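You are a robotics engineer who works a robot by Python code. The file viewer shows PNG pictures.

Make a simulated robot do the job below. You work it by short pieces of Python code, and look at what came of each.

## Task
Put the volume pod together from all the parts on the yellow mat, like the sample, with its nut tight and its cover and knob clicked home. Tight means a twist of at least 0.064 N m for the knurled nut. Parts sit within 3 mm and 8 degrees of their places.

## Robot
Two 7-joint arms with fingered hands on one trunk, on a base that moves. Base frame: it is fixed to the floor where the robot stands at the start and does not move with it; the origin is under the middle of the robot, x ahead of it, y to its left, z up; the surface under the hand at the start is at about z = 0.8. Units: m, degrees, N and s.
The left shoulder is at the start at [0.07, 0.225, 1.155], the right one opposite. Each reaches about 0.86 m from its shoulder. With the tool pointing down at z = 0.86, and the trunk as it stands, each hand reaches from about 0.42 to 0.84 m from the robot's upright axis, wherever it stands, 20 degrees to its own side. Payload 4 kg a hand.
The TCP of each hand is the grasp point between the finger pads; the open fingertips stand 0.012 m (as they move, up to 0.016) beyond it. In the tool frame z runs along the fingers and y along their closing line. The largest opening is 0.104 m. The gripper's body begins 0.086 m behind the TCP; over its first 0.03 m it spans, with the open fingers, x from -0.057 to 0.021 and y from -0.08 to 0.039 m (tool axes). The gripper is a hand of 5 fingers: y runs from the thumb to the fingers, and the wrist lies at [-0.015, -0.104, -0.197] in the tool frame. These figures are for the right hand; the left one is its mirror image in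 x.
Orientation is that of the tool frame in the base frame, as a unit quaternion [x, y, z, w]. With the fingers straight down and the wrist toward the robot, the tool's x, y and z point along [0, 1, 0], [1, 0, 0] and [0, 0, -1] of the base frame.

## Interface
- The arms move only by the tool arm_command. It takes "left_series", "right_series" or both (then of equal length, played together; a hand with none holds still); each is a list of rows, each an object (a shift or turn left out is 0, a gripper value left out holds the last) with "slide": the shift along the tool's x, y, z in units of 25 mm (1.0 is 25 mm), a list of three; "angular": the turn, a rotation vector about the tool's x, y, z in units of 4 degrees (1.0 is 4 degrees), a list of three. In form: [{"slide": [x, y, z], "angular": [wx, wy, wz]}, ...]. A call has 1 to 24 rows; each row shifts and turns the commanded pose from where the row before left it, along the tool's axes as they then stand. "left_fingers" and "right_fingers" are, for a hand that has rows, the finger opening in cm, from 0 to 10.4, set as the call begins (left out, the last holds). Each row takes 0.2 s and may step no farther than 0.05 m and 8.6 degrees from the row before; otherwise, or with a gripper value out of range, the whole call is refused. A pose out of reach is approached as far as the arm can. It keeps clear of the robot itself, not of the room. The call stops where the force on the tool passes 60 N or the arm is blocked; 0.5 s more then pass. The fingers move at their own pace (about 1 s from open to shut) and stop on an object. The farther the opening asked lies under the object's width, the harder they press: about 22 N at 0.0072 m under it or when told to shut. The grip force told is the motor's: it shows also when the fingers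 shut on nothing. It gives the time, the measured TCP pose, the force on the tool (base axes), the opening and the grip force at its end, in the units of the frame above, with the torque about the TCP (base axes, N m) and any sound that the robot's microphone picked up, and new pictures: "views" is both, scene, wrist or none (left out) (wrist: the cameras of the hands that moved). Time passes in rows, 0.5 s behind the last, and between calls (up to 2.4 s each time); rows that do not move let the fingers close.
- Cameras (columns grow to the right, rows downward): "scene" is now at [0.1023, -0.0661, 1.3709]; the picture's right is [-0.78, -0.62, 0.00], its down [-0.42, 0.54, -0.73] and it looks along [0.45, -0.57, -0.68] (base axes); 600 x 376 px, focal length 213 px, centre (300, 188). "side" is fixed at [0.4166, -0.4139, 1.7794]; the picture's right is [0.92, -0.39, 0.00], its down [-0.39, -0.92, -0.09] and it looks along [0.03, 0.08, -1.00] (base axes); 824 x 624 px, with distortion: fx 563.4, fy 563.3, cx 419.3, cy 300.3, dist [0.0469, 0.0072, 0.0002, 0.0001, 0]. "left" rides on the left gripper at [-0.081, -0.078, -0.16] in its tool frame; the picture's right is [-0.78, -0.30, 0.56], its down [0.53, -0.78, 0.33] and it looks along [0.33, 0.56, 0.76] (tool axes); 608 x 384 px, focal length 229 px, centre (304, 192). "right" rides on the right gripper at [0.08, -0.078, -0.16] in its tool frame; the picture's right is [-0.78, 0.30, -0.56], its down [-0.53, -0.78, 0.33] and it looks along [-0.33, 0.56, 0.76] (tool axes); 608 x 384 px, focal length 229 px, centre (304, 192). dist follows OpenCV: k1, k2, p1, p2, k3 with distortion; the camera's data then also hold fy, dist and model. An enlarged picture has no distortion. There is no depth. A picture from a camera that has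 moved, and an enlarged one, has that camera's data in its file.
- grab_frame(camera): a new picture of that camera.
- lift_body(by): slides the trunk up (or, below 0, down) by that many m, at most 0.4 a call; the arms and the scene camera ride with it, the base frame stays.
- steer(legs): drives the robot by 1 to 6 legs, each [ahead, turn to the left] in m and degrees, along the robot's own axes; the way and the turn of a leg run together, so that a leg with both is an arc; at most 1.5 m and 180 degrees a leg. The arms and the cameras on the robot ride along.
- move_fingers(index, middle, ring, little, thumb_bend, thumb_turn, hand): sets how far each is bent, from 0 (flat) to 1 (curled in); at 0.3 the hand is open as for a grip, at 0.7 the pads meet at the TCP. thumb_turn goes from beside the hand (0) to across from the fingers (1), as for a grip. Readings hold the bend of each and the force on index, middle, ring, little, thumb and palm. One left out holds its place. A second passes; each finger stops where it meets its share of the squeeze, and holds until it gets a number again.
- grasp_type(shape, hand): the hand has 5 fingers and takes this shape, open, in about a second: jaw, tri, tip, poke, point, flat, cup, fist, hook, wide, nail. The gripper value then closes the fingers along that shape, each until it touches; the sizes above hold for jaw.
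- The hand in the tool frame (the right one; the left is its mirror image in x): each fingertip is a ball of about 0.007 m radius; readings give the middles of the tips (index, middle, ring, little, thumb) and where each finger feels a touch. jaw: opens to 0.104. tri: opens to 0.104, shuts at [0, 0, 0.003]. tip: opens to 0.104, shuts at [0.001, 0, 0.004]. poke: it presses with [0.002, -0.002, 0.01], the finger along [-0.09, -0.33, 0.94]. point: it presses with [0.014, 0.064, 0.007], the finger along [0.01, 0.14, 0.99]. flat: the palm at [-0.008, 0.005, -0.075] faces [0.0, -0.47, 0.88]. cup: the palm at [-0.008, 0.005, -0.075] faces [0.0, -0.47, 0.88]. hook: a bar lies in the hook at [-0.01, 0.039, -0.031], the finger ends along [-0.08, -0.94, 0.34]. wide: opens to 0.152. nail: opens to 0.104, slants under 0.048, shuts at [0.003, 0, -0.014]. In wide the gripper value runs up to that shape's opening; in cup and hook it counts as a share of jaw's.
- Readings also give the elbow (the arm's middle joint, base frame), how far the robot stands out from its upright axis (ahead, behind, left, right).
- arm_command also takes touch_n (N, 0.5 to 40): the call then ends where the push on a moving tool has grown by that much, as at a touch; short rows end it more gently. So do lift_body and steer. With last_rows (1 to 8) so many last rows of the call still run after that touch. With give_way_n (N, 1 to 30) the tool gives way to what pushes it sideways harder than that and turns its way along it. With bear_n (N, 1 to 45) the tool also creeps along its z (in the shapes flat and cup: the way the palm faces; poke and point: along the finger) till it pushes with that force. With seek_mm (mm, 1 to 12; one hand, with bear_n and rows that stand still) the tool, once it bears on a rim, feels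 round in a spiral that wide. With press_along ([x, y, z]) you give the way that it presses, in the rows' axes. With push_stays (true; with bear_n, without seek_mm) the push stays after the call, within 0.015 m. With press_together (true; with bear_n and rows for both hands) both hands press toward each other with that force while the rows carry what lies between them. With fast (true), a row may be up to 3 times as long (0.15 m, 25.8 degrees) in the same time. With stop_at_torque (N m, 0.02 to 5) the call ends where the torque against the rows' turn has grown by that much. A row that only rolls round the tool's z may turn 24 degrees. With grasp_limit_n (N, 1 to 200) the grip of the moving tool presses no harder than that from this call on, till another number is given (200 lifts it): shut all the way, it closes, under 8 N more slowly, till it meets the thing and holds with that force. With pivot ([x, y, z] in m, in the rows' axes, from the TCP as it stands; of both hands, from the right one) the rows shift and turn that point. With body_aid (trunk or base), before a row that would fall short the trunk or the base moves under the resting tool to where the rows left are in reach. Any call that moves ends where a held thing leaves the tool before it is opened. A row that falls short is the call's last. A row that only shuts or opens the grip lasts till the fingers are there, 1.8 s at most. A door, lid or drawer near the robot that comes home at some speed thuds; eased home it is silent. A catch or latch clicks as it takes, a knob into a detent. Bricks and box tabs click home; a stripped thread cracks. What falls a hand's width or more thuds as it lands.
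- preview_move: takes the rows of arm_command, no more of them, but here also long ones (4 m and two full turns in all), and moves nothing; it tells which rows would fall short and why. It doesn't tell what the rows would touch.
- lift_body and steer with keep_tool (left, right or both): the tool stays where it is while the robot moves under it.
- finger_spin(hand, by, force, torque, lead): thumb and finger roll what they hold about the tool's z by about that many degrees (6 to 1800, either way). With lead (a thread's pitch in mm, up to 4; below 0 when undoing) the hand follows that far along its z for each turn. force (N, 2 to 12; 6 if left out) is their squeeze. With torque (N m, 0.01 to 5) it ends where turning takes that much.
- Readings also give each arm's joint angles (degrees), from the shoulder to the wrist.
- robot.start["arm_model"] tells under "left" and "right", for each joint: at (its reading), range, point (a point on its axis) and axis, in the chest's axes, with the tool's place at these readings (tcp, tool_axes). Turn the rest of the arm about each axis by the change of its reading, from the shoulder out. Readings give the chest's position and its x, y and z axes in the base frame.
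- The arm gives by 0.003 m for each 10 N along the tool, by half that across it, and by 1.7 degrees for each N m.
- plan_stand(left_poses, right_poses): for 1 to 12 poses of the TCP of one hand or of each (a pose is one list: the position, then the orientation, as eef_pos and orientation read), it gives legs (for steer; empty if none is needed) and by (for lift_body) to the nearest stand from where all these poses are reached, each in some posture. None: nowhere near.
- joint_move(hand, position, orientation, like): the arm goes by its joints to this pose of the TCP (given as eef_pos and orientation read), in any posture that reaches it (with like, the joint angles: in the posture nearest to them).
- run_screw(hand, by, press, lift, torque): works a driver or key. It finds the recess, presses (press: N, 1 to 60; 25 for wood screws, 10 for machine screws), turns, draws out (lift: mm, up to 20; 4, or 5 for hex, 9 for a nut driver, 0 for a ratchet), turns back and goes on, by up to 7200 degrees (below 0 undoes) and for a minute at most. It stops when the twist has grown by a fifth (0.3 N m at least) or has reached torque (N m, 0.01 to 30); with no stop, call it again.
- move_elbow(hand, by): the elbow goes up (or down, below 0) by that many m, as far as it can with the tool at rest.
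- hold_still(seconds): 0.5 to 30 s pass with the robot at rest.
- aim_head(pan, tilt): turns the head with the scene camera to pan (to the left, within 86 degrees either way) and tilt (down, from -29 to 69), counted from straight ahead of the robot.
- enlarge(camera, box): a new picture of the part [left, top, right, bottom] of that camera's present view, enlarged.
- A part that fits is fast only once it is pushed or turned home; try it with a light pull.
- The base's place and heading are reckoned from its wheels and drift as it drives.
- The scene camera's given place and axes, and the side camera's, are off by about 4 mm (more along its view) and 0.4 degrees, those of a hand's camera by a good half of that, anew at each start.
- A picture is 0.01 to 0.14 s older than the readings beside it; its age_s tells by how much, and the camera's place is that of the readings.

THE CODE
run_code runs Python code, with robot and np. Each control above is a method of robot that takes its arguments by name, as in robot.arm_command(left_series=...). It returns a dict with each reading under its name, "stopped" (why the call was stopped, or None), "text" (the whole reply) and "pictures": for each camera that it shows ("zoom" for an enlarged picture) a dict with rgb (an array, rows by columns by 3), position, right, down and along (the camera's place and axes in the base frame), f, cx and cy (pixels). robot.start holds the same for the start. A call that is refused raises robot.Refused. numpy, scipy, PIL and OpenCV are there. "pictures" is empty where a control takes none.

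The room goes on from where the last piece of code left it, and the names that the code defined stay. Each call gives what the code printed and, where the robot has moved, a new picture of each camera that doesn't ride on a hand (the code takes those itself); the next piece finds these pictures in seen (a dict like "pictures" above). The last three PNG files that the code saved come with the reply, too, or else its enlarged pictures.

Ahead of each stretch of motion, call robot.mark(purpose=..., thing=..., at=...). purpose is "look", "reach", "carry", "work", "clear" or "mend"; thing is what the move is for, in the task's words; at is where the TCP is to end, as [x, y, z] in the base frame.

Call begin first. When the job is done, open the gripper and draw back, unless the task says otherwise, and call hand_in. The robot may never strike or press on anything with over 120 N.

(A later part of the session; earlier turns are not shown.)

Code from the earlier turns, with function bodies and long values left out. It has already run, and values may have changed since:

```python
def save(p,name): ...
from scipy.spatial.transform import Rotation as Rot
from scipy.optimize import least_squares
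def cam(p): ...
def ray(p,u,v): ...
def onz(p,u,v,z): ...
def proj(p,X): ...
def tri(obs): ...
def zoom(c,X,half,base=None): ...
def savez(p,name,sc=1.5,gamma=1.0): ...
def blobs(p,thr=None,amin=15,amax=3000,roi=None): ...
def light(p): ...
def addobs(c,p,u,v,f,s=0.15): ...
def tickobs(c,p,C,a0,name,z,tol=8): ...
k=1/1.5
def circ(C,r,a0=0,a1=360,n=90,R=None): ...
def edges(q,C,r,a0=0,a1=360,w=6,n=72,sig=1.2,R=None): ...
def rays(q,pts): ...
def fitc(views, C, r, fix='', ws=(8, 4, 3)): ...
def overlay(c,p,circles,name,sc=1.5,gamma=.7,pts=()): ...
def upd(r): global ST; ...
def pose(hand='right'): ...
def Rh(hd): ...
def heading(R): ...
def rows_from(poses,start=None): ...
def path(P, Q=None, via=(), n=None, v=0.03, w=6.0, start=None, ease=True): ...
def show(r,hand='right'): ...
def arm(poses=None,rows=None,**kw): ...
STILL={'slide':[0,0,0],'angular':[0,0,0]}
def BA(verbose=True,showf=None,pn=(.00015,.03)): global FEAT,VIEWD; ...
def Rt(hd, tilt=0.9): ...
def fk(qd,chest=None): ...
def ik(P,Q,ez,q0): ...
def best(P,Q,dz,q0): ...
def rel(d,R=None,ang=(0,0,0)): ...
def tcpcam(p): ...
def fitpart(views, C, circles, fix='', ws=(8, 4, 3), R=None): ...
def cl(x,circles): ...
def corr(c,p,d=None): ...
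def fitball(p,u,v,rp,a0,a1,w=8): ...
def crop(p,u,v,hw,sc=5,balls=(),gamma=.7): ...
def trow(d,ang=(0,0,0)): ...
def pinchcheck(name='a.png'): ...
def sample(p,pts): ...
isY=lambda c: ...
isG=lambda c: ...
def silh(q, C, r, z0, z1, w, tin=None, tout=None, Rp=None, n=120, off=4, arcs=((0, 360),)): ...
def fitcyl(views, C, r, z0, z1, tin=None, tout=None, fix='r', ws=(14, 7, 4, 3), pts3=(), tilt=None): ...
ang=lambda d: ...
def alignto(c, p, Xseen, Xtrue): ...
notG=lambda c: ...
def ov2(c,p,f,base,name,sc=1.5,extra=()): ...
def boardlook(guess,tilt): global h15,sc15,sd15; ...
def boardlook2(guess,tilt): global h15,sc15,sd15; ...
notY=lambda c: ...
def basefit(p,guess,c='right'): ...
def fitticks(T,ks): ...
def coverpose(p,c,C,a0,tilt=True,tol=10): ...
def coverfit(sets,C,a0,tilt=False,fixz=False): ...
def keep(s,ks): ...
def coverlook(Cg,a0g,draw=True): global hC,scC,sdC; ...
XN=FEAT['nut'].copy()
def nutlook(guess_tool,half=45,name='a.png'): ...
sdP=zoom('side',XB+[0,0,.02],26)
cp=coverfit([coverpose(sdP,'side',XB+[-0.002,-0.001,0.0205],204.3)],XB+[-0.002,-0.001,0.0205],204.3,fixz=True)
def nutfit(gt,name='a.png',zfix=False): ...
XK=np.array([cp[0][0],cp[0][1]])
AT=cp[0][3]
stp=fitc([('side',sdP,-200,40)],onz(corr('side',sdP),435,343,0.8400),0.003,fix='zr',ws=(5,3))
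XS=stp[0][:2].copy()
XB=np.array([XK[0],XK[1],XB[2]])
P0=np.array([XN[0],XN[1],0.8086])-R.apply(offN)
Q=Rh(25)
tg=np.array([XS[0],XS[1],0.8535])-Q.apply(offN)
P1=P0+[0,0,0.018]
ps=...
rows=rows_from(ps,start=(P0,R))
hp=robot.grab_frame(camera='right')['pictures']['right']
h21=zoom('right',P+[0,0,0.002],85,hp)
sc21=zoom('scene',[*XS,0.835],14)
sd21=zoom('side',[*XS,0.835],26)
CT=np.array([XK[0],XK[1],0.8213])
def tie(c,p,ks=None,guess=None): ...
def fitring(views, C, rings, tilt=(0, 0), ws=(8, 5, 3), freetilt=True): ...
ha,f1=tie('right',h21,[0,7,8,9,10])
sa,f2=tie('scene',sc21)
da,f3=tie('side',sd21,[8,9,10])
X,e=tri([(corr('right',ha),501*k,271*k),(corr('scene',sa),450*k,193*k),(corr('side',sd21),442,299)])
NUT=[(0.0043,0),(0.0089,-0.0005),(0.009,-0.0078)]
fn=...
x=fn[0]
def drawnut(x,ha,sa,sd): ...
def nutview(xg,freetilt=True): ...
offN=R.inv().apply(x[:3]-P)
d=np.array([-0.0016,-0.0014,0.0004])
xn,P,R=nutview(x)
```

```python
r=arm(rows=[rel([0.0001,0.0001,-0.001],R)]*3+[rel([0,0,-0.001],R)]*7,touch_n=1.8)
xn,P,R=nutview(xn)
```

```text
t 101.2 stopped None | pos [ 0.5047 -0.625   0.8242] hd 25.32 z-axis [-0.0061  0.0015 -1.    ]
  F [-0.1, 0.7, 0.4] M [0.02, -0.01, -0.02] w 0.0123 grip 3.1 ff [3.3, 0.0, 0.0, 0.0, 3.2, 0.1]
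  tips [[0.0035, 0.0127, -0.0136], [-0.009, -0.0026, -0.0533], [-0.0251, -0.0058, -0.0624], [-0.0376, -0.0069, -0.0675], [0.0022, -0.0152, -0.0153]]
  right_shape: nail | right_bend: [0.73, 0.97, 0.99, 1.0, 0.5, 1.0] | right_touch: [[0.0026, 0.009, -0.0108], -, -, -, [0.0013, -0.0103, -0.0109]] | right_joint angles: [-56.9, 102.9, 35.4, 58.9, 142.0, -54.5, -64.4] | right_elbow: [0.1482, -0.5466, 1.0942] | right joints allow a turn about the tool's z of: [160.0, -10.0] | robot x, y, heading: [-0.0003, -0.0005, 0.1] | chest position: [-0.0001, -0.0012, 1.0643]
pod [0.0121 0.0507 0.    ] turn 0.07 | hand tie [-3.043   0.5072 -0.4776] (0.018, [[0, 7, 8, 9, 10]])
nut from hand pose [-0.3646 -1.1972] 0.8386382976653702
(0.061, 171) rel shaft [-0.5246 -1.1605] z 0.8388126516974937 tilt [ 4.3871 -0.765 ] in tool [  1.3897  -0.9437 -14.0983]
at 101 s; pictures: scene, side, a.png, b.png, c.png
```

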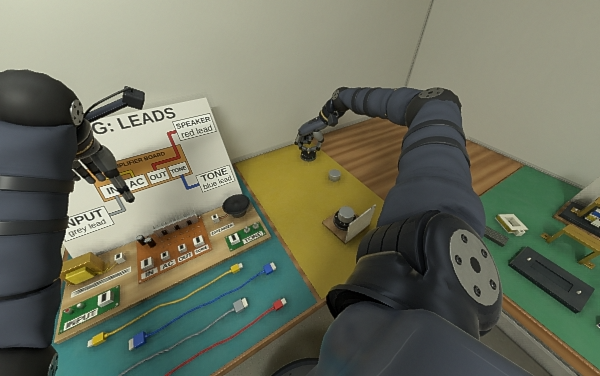

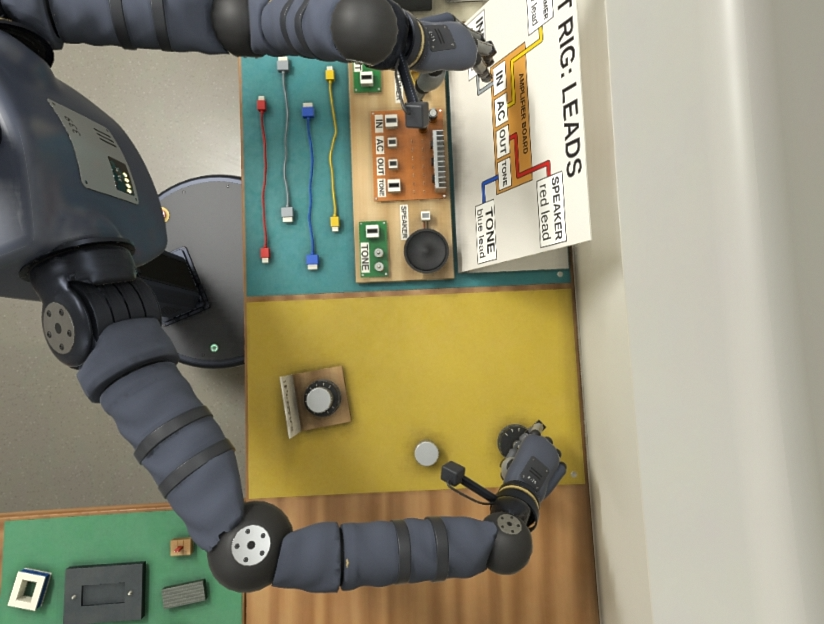

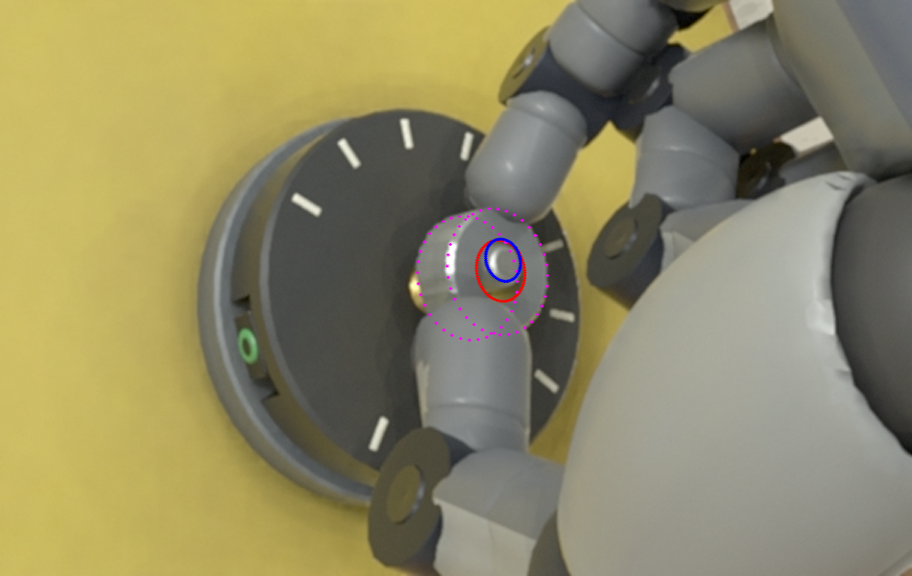

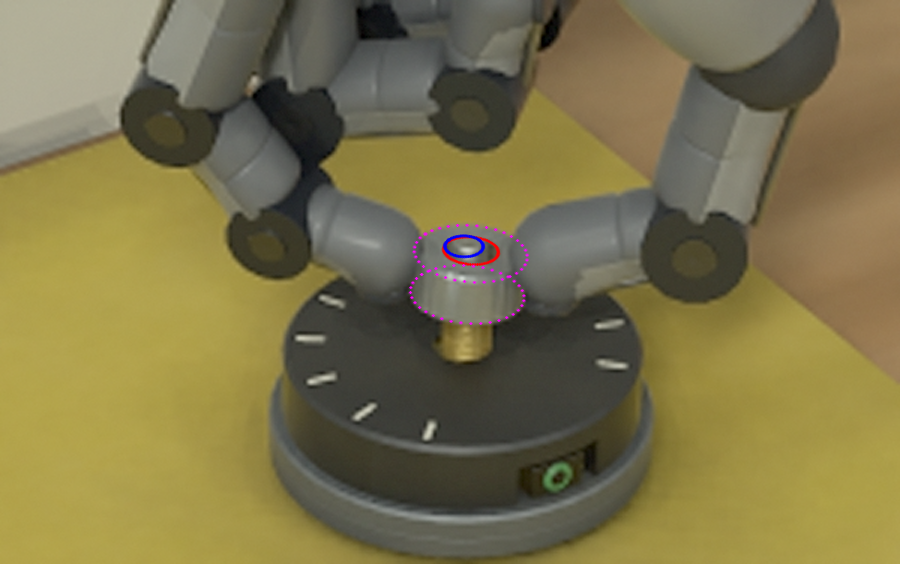

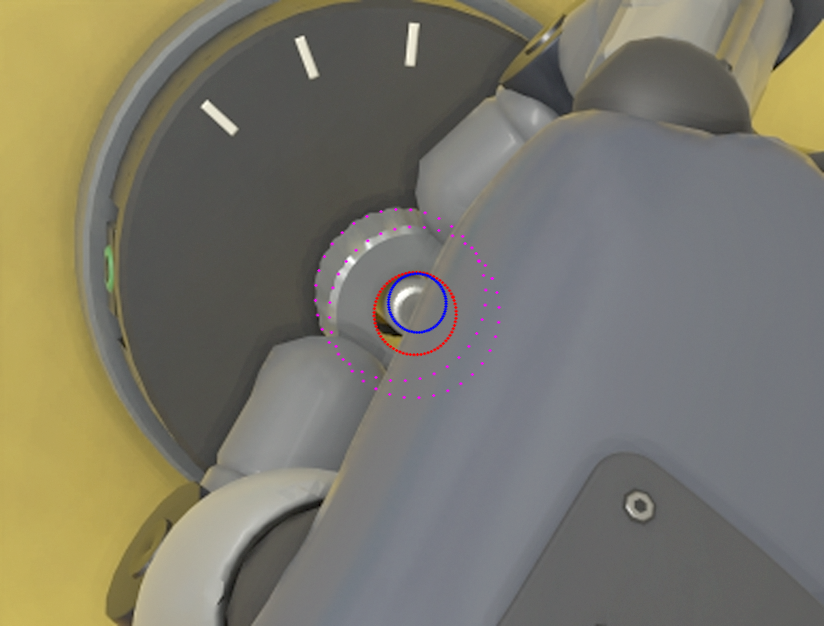

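```python
r=arm(rows=[rel([0.0001,0.0003,-0.0004],R)]+[rel([0,0,-0.0006],R)]*10,touch_n=1.8)
xn,P,R=nutview(xn)
```

```text
t 103.7 stopped None | pos [ 0.5047 -0.626   0.8192] hd 25.32 z-axis [-0.0034  0.0021 -1.    ]
  F [0.2, -0.4, -1.2] M [0.0, -0.03, 0.01] w 0.0122 grip 2.7 ff [3.3, 0.1, 0.0, 0.0, 3.2, 0.1]
  tips [[0.0035, 0.0127, -0.0136], [-0.009, -0.0026, -0.0533], [-0.0251, -0.0058, -0.0624], [-0.0376, -0.0069, -0.0675], [0.0022, -0.0152, -0.0153]]
  right_shape: nail | right_bend: [0.73, 0.97, 0.99, 1.0, 0.5, 1.0] | right_touch: [[0.0033, 0.0076, -0.0108], -, -, -, [0.0014, -0.0106, -0.0104]] | right_joint angles: [-58.2, 103.1, 35.6, 58.6, 143.1, -53.9, -65.2] | right_elbow: [0.1511, -0.5445, 1.0942] | right joints allow a turn about the tool's z of: [160.0, -10.0] | robot x, y, heading: [-0.0003, -0.0005, 0.1] | chest position: [-0.0, -0.0011, 1.0643]
pod [0.0094 0.0512 0.    ] turn 0.07 | hand tie [-0.9467  0.2447  0.1282] (0.006, [[0, 8, 9, 10]])
nut from hand pose [ 0.1361 -1.2715] 0.8331530069932834
(0.074, 187) rel shaft [-0.1888 -1.2997] z 0.833060165712016 tilt [ 3.507  -3.4604] in tool [  1.4008  -1.1192 -13.8306]
at 104 s; pictures: scene, side, a.png, b.png, c.png
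```

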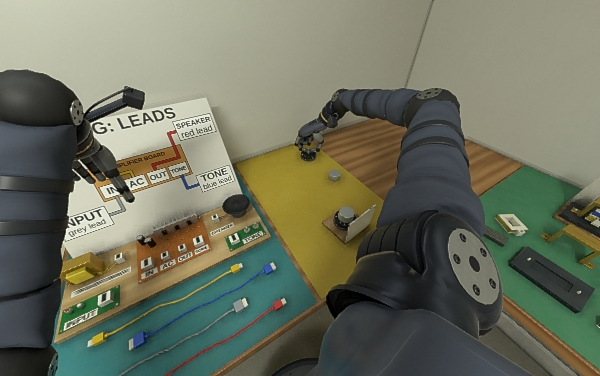

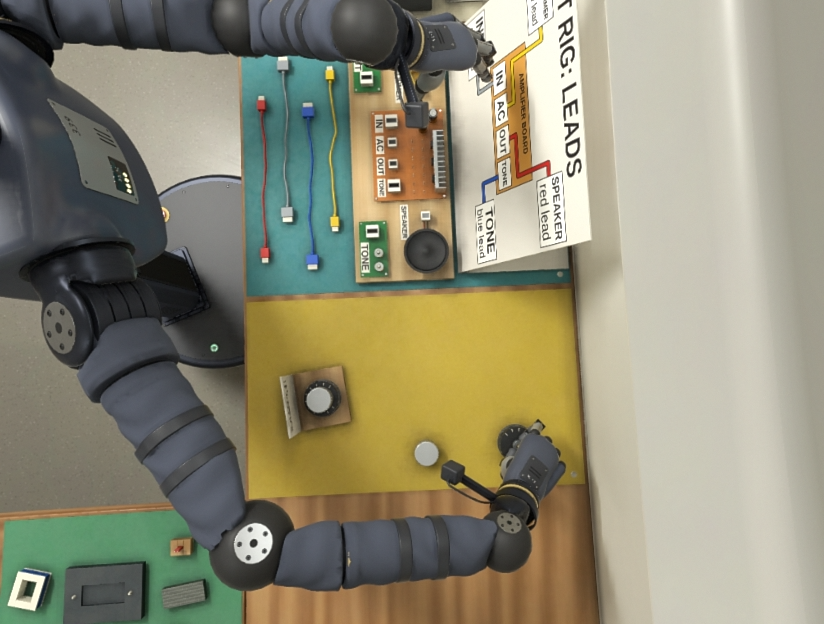

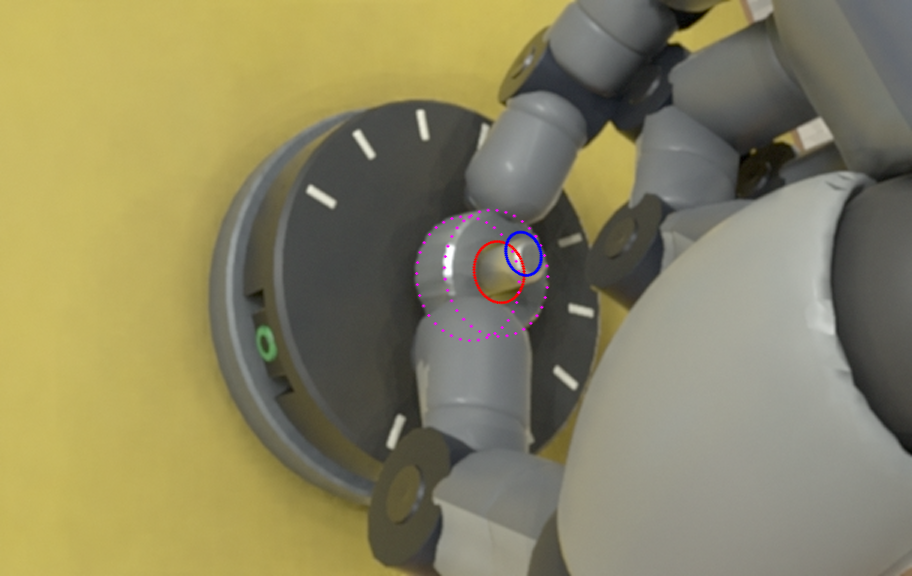

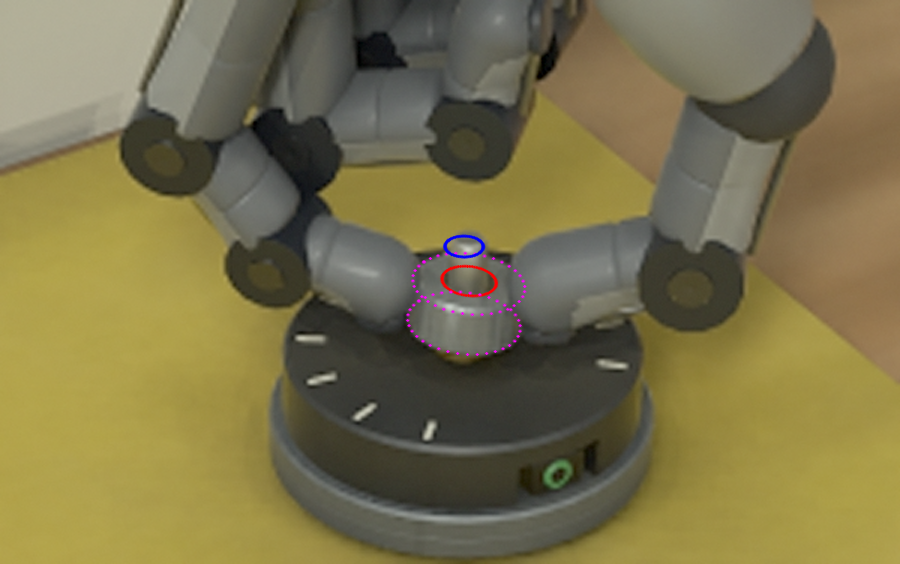

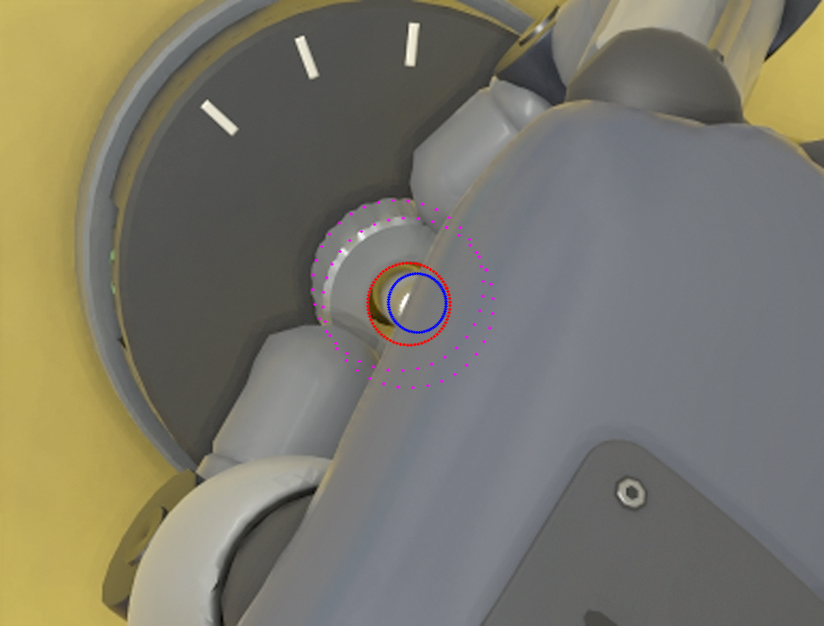

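```python
r=arm(rows=[rel([0.0001,0.0003,-0.0004],R)]*2+[rel([0,0,-0.0005],R)]*8,touch_n=1.8)
xn,P,R=nutview(xn)
```

```text
t 105.2 stopped stopped in row 5 (right hand): the force on the tool changed by as much as was asked; the commanded pose now lies on the row's line, as far along as the tool got | pos [ 0.5041 -0.6243  0.8197] hd 25.32 z-axis [-0.0061  0.0015 -1.    ]
  F [-1.1, 0.5, 0.8] M [-0.02, -0.03, 0.0] w 0.0123 grip 2.6 ff [3.6, 0.1, 0.1, 0.1, 4.1, 0.0]
  tips [[0.0035, 0.0127, -0.0136], [-0.009, -0.0026, -0.0533], [-0.0251, -0.0058, -0.0624], [-0.0376, -0.0069, -0.0675], [0.0022, -0.0152, -0.0153]]
  right_shape: nail | right_bend: [0.73, 0.97, 0.99, 1.0, 0.5, 1.0] | right_touch: [[0.0016, 0.0078, -0.0118], -, -, -, [0.0, -0.0087, -0.0102]] | right_joint angles: [-58.1, 103.1, 35.5, 58.9, 142.9, -53.7, -65.0] | right_elbow: [0.1511, -0.5445, 1.0942] | right joints allow a turn about the tool's z of: [160.0, -10.0] | robot x, y, heading: [-0.0003, -0.0005, 0.1] | chest position: [-0.0002, -0.001, 1.0643] | stopped in row 5 (right hand): the force on the tool changed by as much as was asked; the commanded pose now lies on the row's line, as far along as the tool got
pod [0.0137 0.0499 0.    ] turn 0.08 | hand tie [ 0.9643  1.1968 -3.3893] (0.015, [[0, 8, 9, 10]])
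nut from hand pose [-2.3594  0.4315] 0.8359233599612274
(0.158, 140) rel shaft [-2.6589  0.5301] z 0.836838290248582 tilt [ 3.7309 -8.8563] in tool [  1.5079  -1.0461 -14.8381]
at 105 s; pictures: scene, side, a.png, b.png, c.png
```

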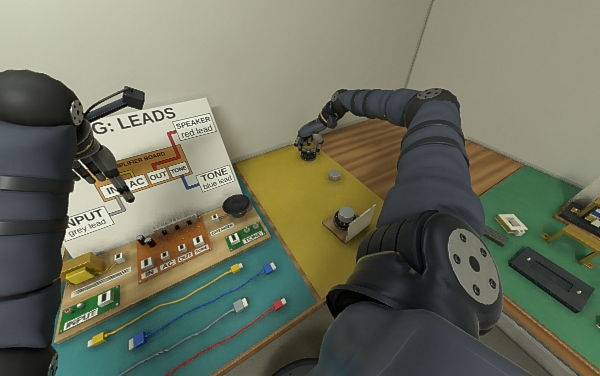

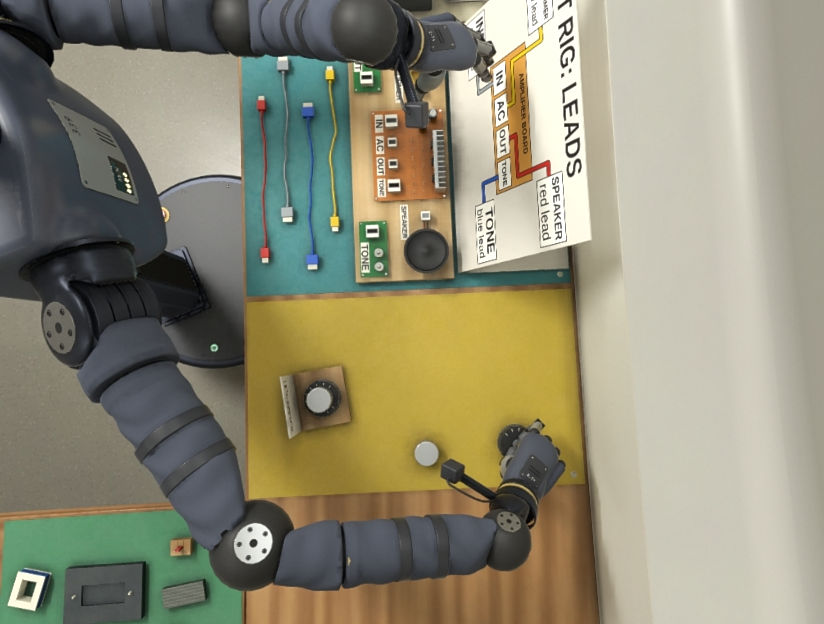

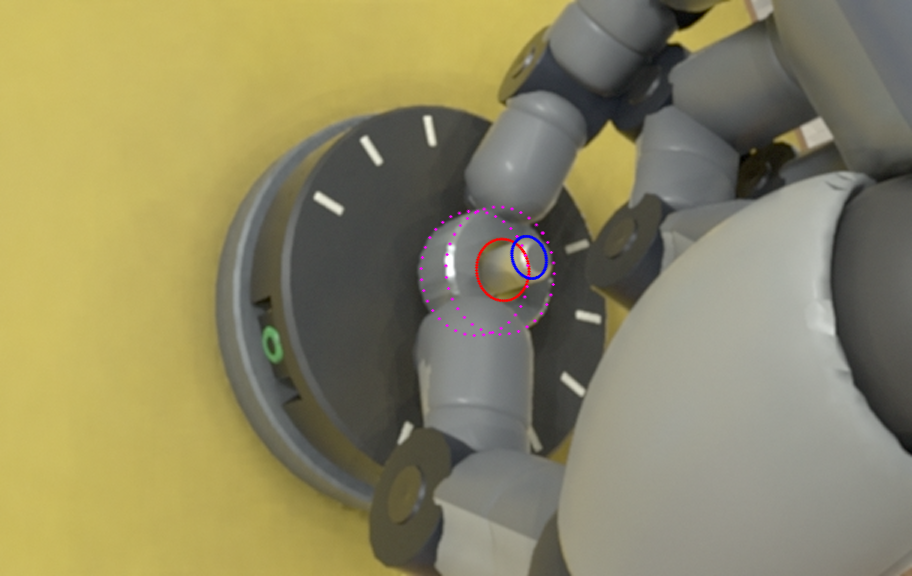

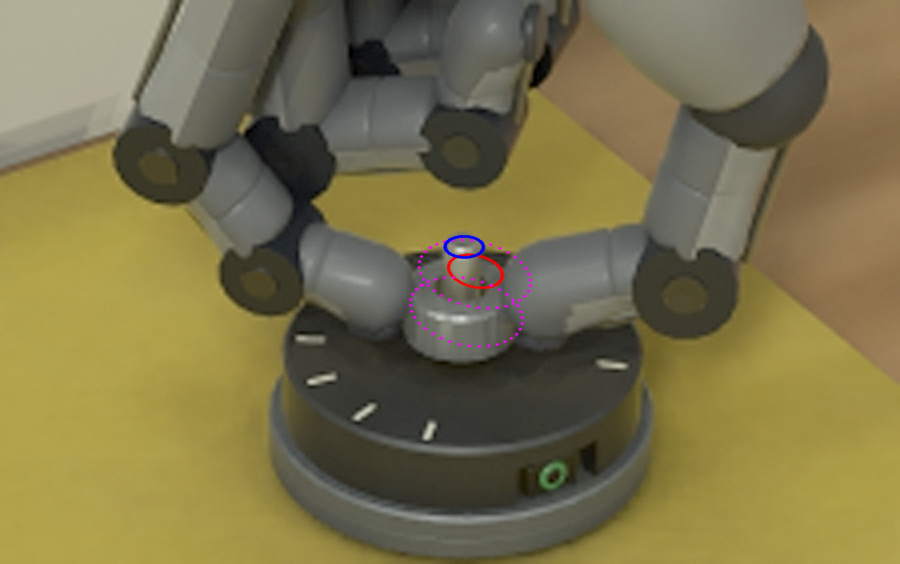

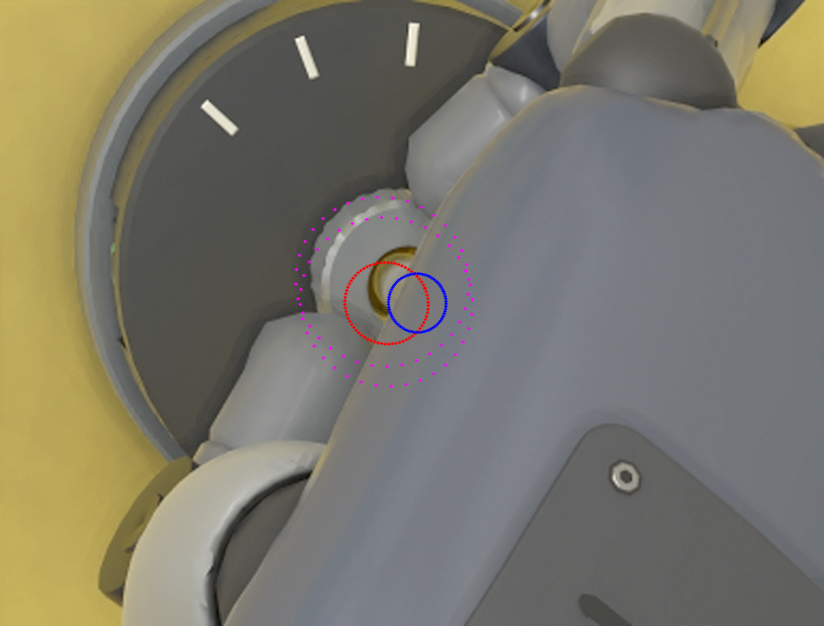

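```python
def nutz(zg=0.832,draw=True):
    global ssN,ddN,hhN
    ssN=zoom('scene',[*XS,0.828],10);ddN=zoom('side',[*XS,0.828],26)
    s=coverpose(ddN,'side',CT,AT);s=keep(s,[8,9,10]);f3=coverfit([s],CT,AT,fixz=True)
    big=zoom('scene',[*XS,0.828],14);s2=keep(coverpose(big,'scene',f3[0][:3],f3[0][3]),[7,8,9,10,0]);f2=coverfit([s2],f3[0][:3],f3[0][3],fixz=True)
    sa=alignto('scene',ssN,f2[0][:3],f3[0][:3])
    fn=fitring([('scene',sa,[(0,60,190),(2,70,180)]),('side',ddN,[(0,40,180),(2,80,160)])],[*f3[0][:2],zg],NUT,ws=(7,4,3),freetilt=False);x=fn[0]
    print('pod',(f3[0][:3]-CT)*1000,'turn %.2f'%(f3[0][3]-AT),'| nut',fn[1:],'rel cover',(x[:3]-f3[0][:3])*1000)
    hp=robot.grab_frame(camera='right')['pictures']['right'];P,R=tcpcam(hp);hhN=zoom('right',P+[0,0,0.012],55,hp)
    if draw:
        ff=np.array([*x[:3],0.0043,0,0]);savez(hhN,'a.png',1.5,.7);ov2('scene',sa,ff,[],'b.png',extra=NUT[1:]);ov2('side',ddN,ff,[],'c.png',1,extra=NUT[1:])
    return x
xn=nutz()
```

```text
pod [-0.0266  0.048   0.    ] turn 0.01 | nut (0.073, 98) rel cover [ 0.2077  0.2478 10.9559]
at 105 s; pictures: a.png, b.png, c.png
```

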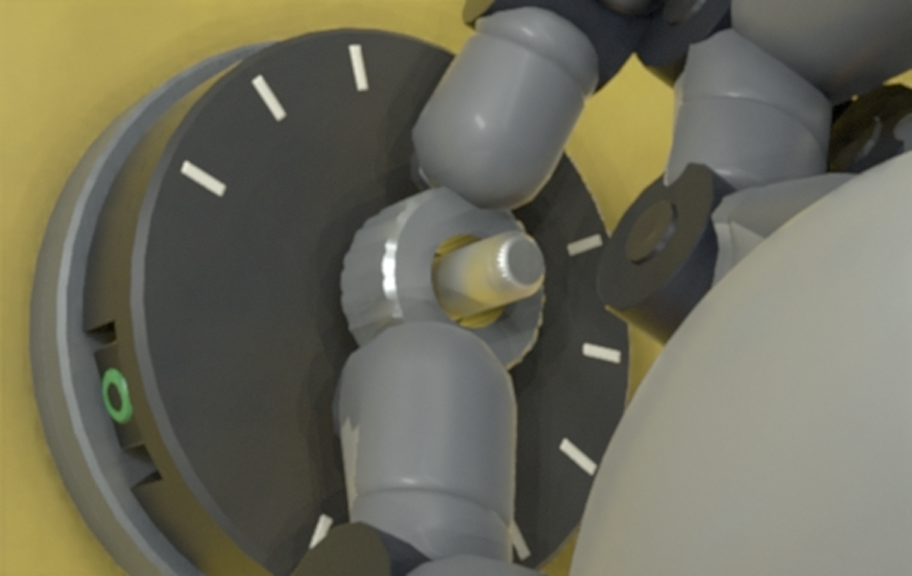

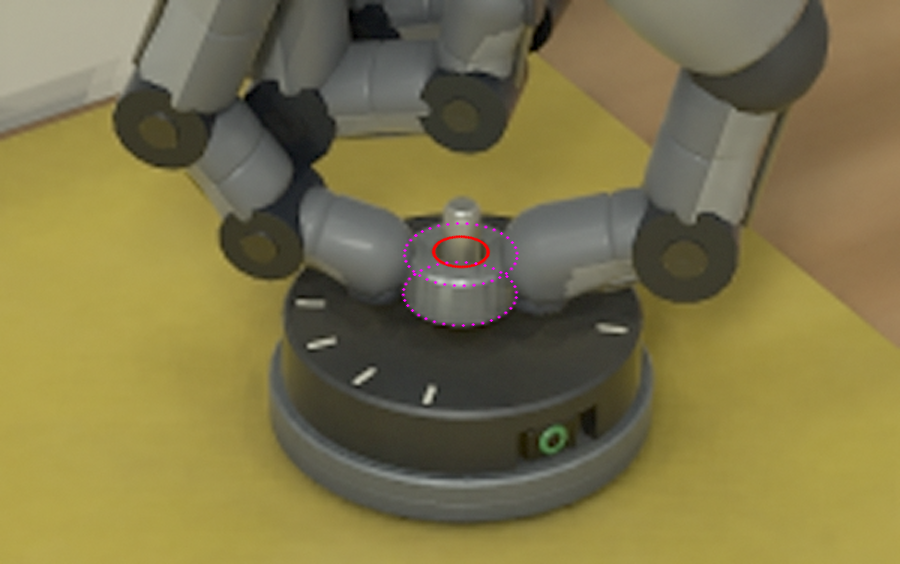

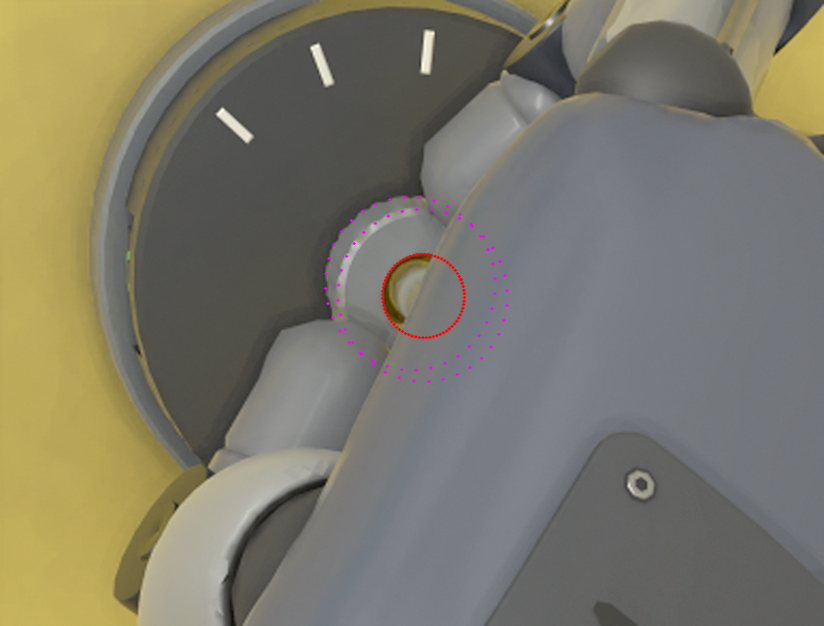

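```python
robot.mark(purpose="work",thing="knurled nut",at=[0.504,-0.624,0.815])
r=upd(robot.finger_spin(hand='right',by=360,force=6,torque=0.09,lead=0.75));show(r)
xn=nutz(xn[2]-0.0007)
```

```text
t 127.6 stopped None | pos [ 0.5059 -0.6242  0.8184] hd 25.32 z-axis [-0.0034  0.0021 -1.    ]
  F [-0.8, -0.7, 0.2] M [0.0, -0.02, 0.0] w 0.0189 grip 0.1 ff [0.0, 0.0, 0.0, 0.0, 0.0, 0.0]
  tips [[0.0079, 0.0179, -0.0131], [-0.0092, -0.003, -0.0462], [-0.025, -0.0068, -0.0559], [-0.0361, -0.0067, -0.062], [-0.0021, -0.017, -0.015]]
  right_shape: nail | right_bend: [0.72, 0.92, 0.95, 0.96, 0.5, 1.0] | right_joint angles: [-58.3, 103.1, 35.5, 58.9, 143.1, -53.6, -65.1] | right_elbow: [0.1511, -0.5445, 1.0942] | robot x, y, heading: [-0.0003, -0.0005, 0.1] | chest position: [-0.0, -0.0011, 1.0643] | fingers rolled: 358.0 | strokes: 11
pod [0.063  0.3384 0.    ] turn -0.04 | nut (0.072, 100) rel cover [-0.0289  0.6355  9.7314]
at 128 s; pictures: scene, side, a.png, b.png, c.png
```

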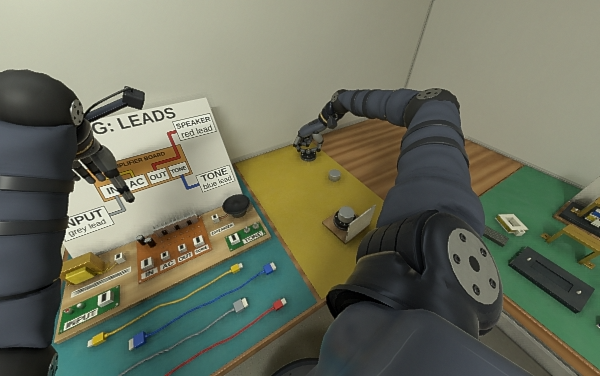

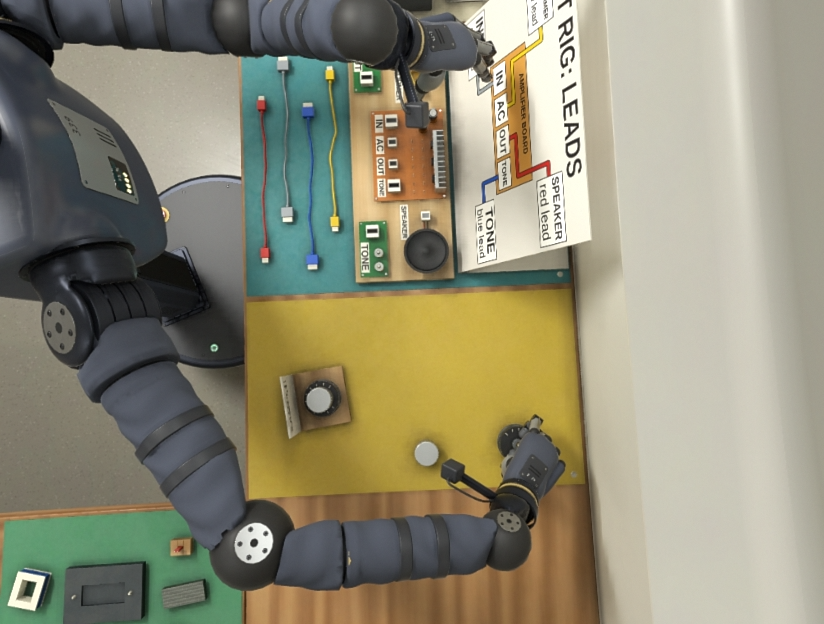

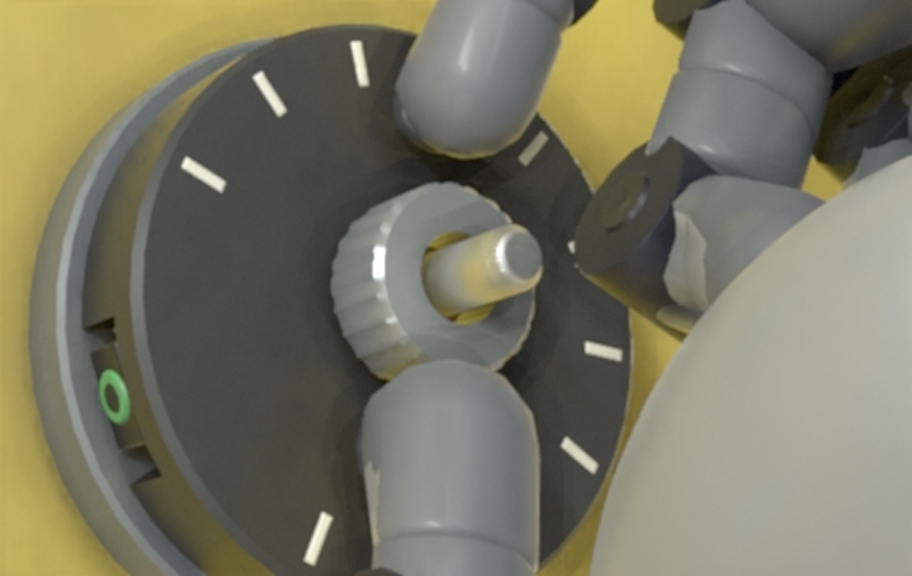

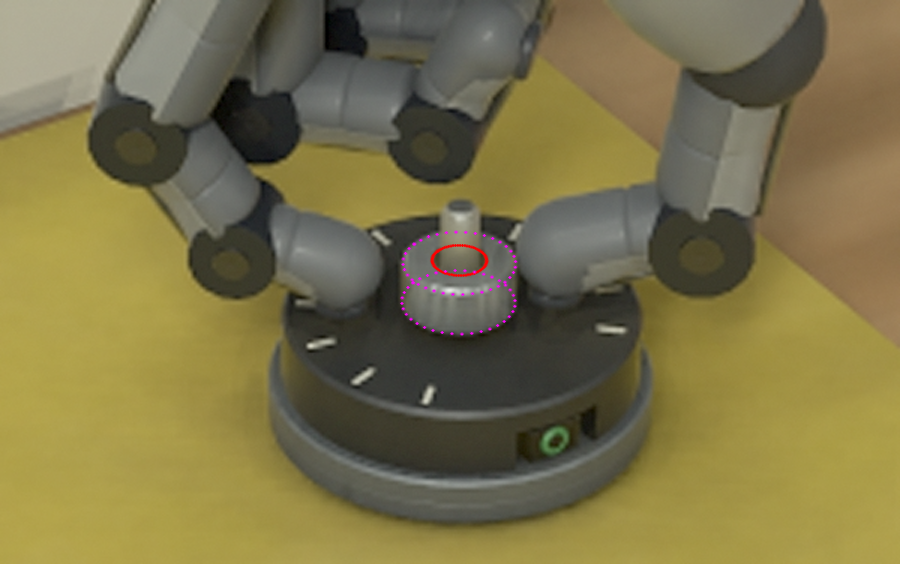

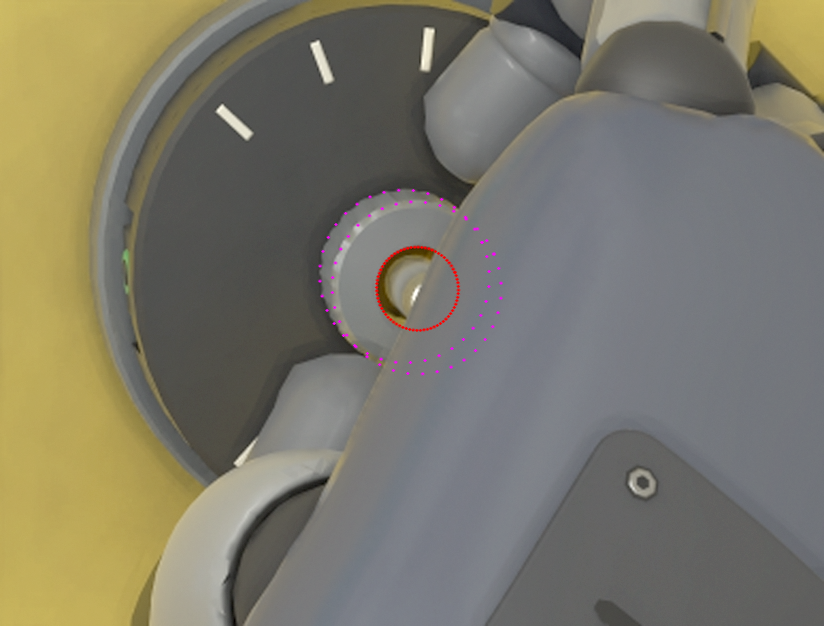

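```python
r=upd(robot.finger_spin(hand='right',by=680,force=7,torque=0.085,lead=1.0));show(r)
xn=nutz(xn[2]-0.0015)
```

```text
t 169.4 stopped None | pos [ 0.506  -0.6241  0.8174] hd 25.32 z-axis [-0.0034  0.0021 -1.    ]
  F [-0.3, -0.1, -0.6] M [0.01, 0.02, 0.0] w 0.019 grip 0.1 ff [0.0, 0.0, 0.1, 0.0, 0.0, 0.1]
  tips [[0.0087, 0.0176, -0.0134], [-0.0088, -0.0029, -0.0495], [-0.0252, -0.0062, -0.0568], [-0.0357, -0.0067, -0.0634], [-0.0031, -0.0165, -0.0157]]
  right_mean force: [-0.06, -0.66, 0.76] | right_shape: nail | right_bend: [0.72, 0.94, 0.96, 0.97, 0.5, 1.0] | right_joint angles: [-58.5, 103.2, 35.6, 58.8, 143.3, -53.4, -65.3] | right_elbow: [0.1511, -0.5445, 1.0942] | robot x, y, heading: [-0.0003, -0.0005, 0.1] | chest position: [-0.0, -0.0011, 1.0643] | fingers rolled: 678.0 | strokes: 20
Traceback (most recent call last):
  File "code77", line 3, in <module>
    xn=nutz(xn[2]-0.0015)
  File "code75", line 5, in nutz
    s=coverpose(ddN,'side',CT,AT);s=keep(s,[8,9,10]);f3=coverfit([s],CT,AT,fixz=True)
                                                        ~~~~~~~~^^^^^^^^^^^^^^^^^^^^^
  File "code51", line 24, in coverfit
    s=least_squares(f,[*C,a0,0,0],x_scale=[1e-3]*3+[1,.02,.02],loss='cauchy',f_scale=.1)
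  File "code51", line 21, in f
    o.append(((proj(q,X)-U)/q['f']*np.linalg.norm(x[:3]-q['position'])*1000).ravel())
               ~~~~~~~~~^~
ValueError: operands could not be broadcast together with shapes (0,2) (0,)
at 169 s; pictures: scene, side, 350_zoom.png, 352_zoom.png
```

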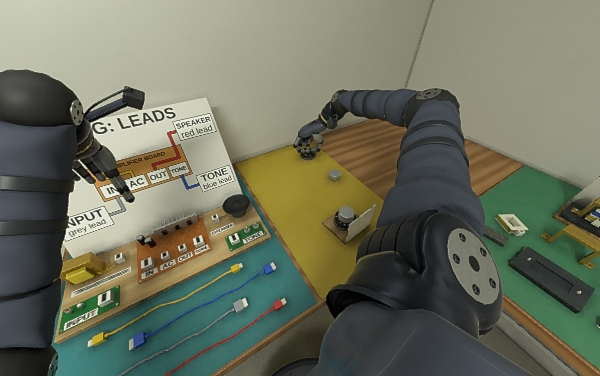

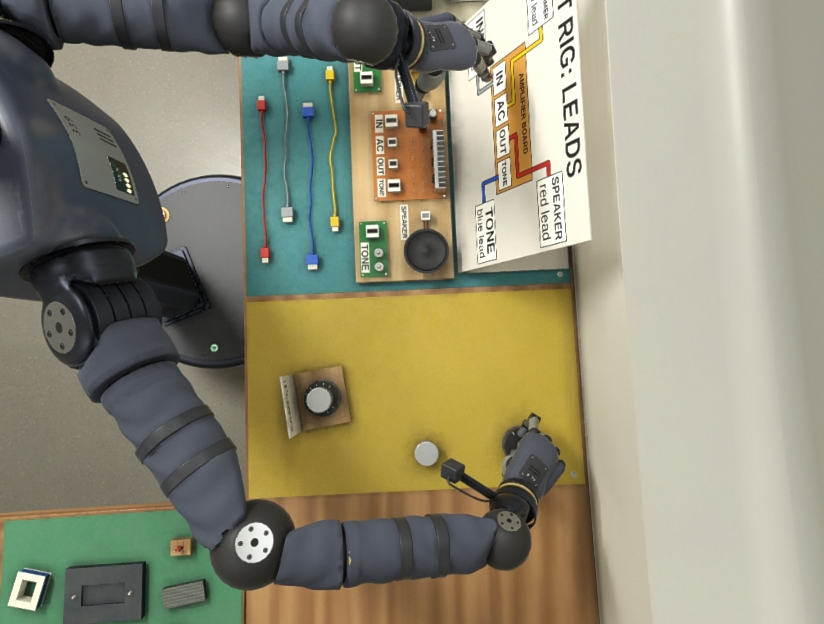

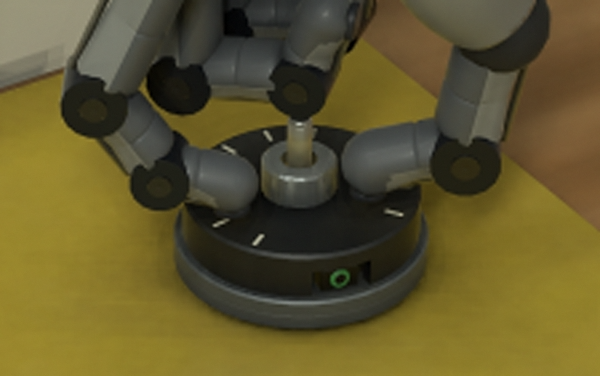

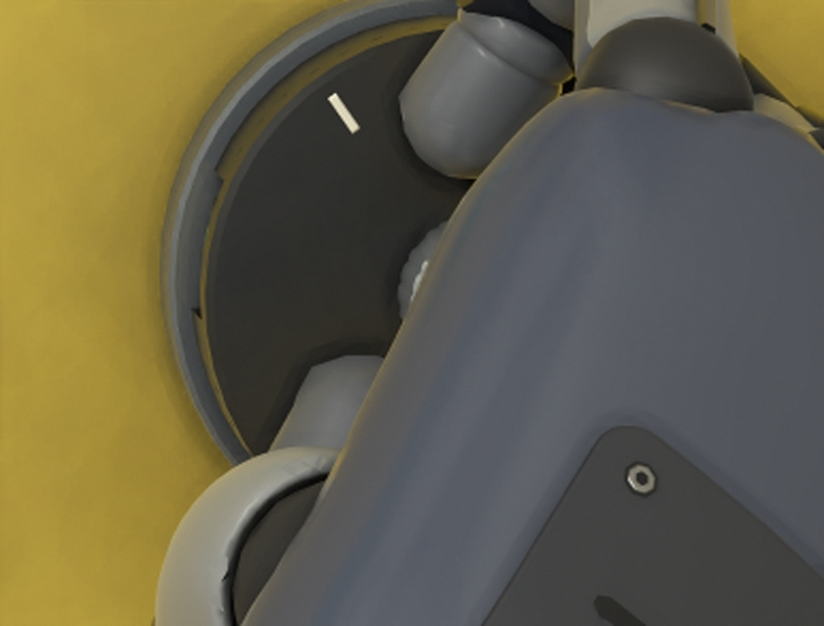

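```python
def podlook(Cg,ag,ksH=None,draw=True):
    global CT,AT,XS,XB,hhN,ssN,ddN
    ddN=zoom('side',[*Cg[:2],0.82],28);ssN=zoom('scene',[*Cg[:2],0.825],14)
    hp=robot.grab_frame(camera='right')['pictures']['right'];P,R=tcpcam(hp);hhN=zoom('right',[*Cg[:2],0.825],85,hp)
    bd=fitcyl([('side',ddN)],[*Cg[:2],XB[2]],0.0309,0.0019,0.0085,notY,isY,fix='zr',ws=(25,10,5,3));C=np.array([*bd[0][:2],0.8213])
    s=coverpose(ssN,'scene',C,ag);f2=coverfit([s],C,ag,fixz=True)
    s=coverpose(hhN,'right',C,f2[0][3]);
    if ksH: s=keep(s,ksH)
    f1=coverfit([s],C,f2[0][3],fixz=True)
    print('base (side)',bd[0][:2],bd[1:],'| scene',(f2[0][:3]-C)*1000,'%.2f'%f2[0][3],f2[1:],'| hand',(f1[0][:3]-C)*1000,'%.2f'%f1[0][3],f1[1:])
    if draw: savez(hhN,'a.png',1.5,.7);savez(ssN,'b.png',1.5,.7);savez(ddN,'c.png',1,.7)
    return C,f2,f1,P,R
C,f2,f1,P,R=podlook(np.array([0.5115,-0.6255]),191.5)
```

```text
Traceback (most recent call last):
  File "code78", line 14, in <module>
    C,f2,f1,P,R=podlook(np.array([0.5115,-0.6255]),191.5)
                ~~~~~~~^^^^^^^^^^^^^^^^^^^^^^^^^^^^^^^^^^
  File "code78", line 10, in podlook
    f1=coverfit([s],C,f2[0][3],fixz=True)
  File "code51", line 24, in coverfit
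    s=least_squares(f,[*C,a0,0,0],x_scale=[1e-3]*3+[1,.02,.02],loss='cauchy',f_scale=.1)
  File "code51", line 21, in f
    o.append(((proj(q,X)-U)/q['f']*np.linalg.norm(x[:3]-q['position'])*1000).ravel())
               ~~~~~~~~~^~
ValueError: operands could not be broadcast together with shapes (0,2) (0,)
at 169 s; pictures: 355_zoom.png, 357_zoom.png, 359_zoom.png
```

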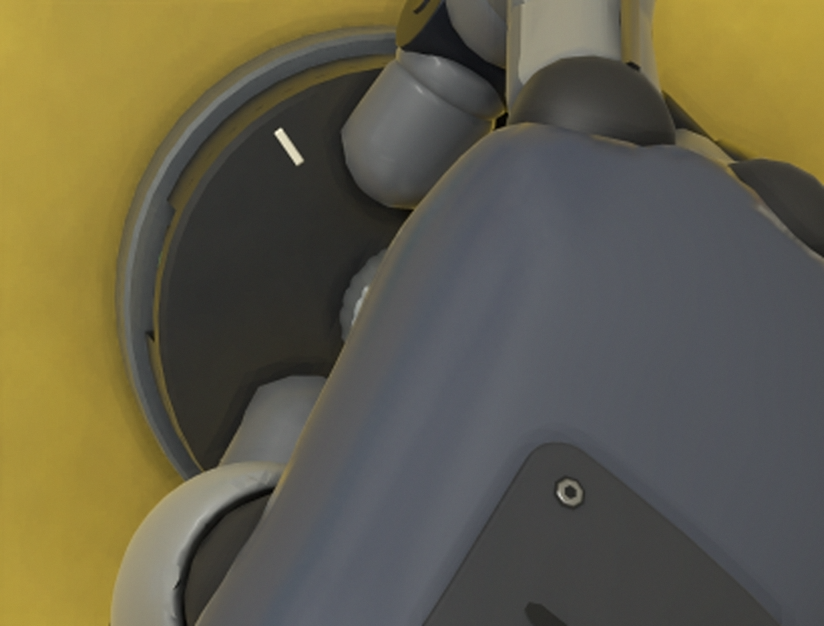

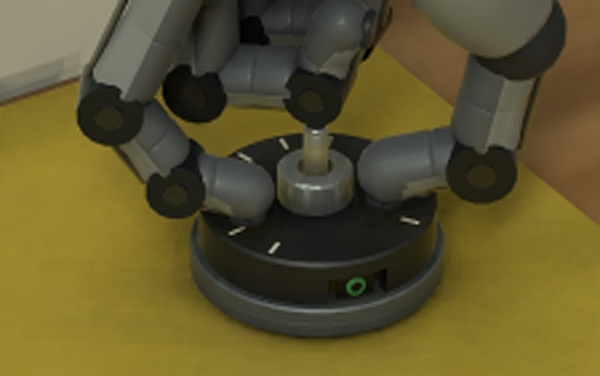

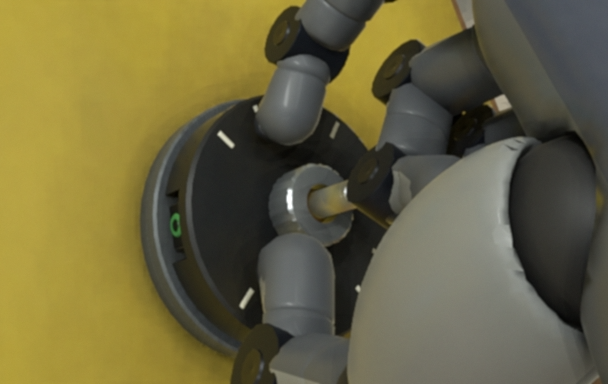

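```python
hp=robot.grab_frame(camera='right')['pictures']['right'];P,R=tcpcam(hp)
bd=fitcyl([('side',ddN)],[0.5115,-0.6255,XB[2]],0.0309,0.0019,0.0085,notY,isY,fix='zr',ws=(25,10,5,3));print(bd)
C=np.array([*bd[0][:2],0.8213]);t10=onz(corr('side',ddN),289,147,0.8213);a0=ang(t10-C)-270+360;print('tick10 r',np.linalg.norm(t10-C),'a0',a0)
fs=coverfit([(corr('scene',ssN),np.array([[274,247],[410,220.5],[236,231]]),np.array([10,0,9]))],C,a0,fixz=True);print('scene',(fs[0][:3]-C)*1000,fs[0][3],fs[1])
fh=coverfit([(corr('right',hhN),np.array([[226.5,139.5],[246.5,298.5],[335,130]]),np.array([10,0,7]))],C,a0);print('hand',(fh[0][:3]-C)*1000,fh[0][3],fh[1],'cover in tool',R.inv().apply(fh[0][:3]-P)*1000)
sa=alignto('scene',ssN,fs[0][:3],C);ha=alignto('right',hhN,fh[0][:3],C)
fn=fitring([('scene',sa,[(0,60,190),(2,70,180)]),('right',ha,[(0,70,250),(2,110,170)])],[*C[:2],0.8295],NUT,ws=(7,4,3),freetilt=False);print(fn,(fn[0][:3]-C)*1000)
ff=np.array([*fn[0][:3],0.0043,0,0]);ov2('right',ha,ff,[],'a.png',extra=NUT[1:]);ov2('scene',sa,ff,[],'b.png',extra=NUT[1:]);ov2('side',ddN,ff,[],'c.png',1,extra=NUT[1:])
print(robot.preview_move(left_series=[STILL])['text'])
```

```text
(array([ 0.5141, -0.6274,  0.8008,  0.0309,  0.    ,  0.    ]), 0.169, 5)
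tick10 r 0.024278456547379618 a0 200.8188886365101
scene [-3.2028 -0.8647  0.    ] 192.13308657879736 0.008
hand [-5.8604 -1.3938  0.4319] 191.3883222117266 0.01 cover in tool [-6.1406  1.9812 -4.7285]
(array([ 0.5148, -0.6273,  0.8294,  0.    ,  0.    ]), 0.098, 103) [0.63   0.1546 8.0824]
every row is in reach
left fingertips at the last pose, as now bent (base frame): [[0.662, -0.093, 0.984], [0.663, -0.076, 0.983], [0.664, -0.059, 0.987], [0.661, -0.044, 1.006], [0.545, -0.087, 0.985]]
at 169 s; pictures: scene, side, a.png, b.png, c.png
```

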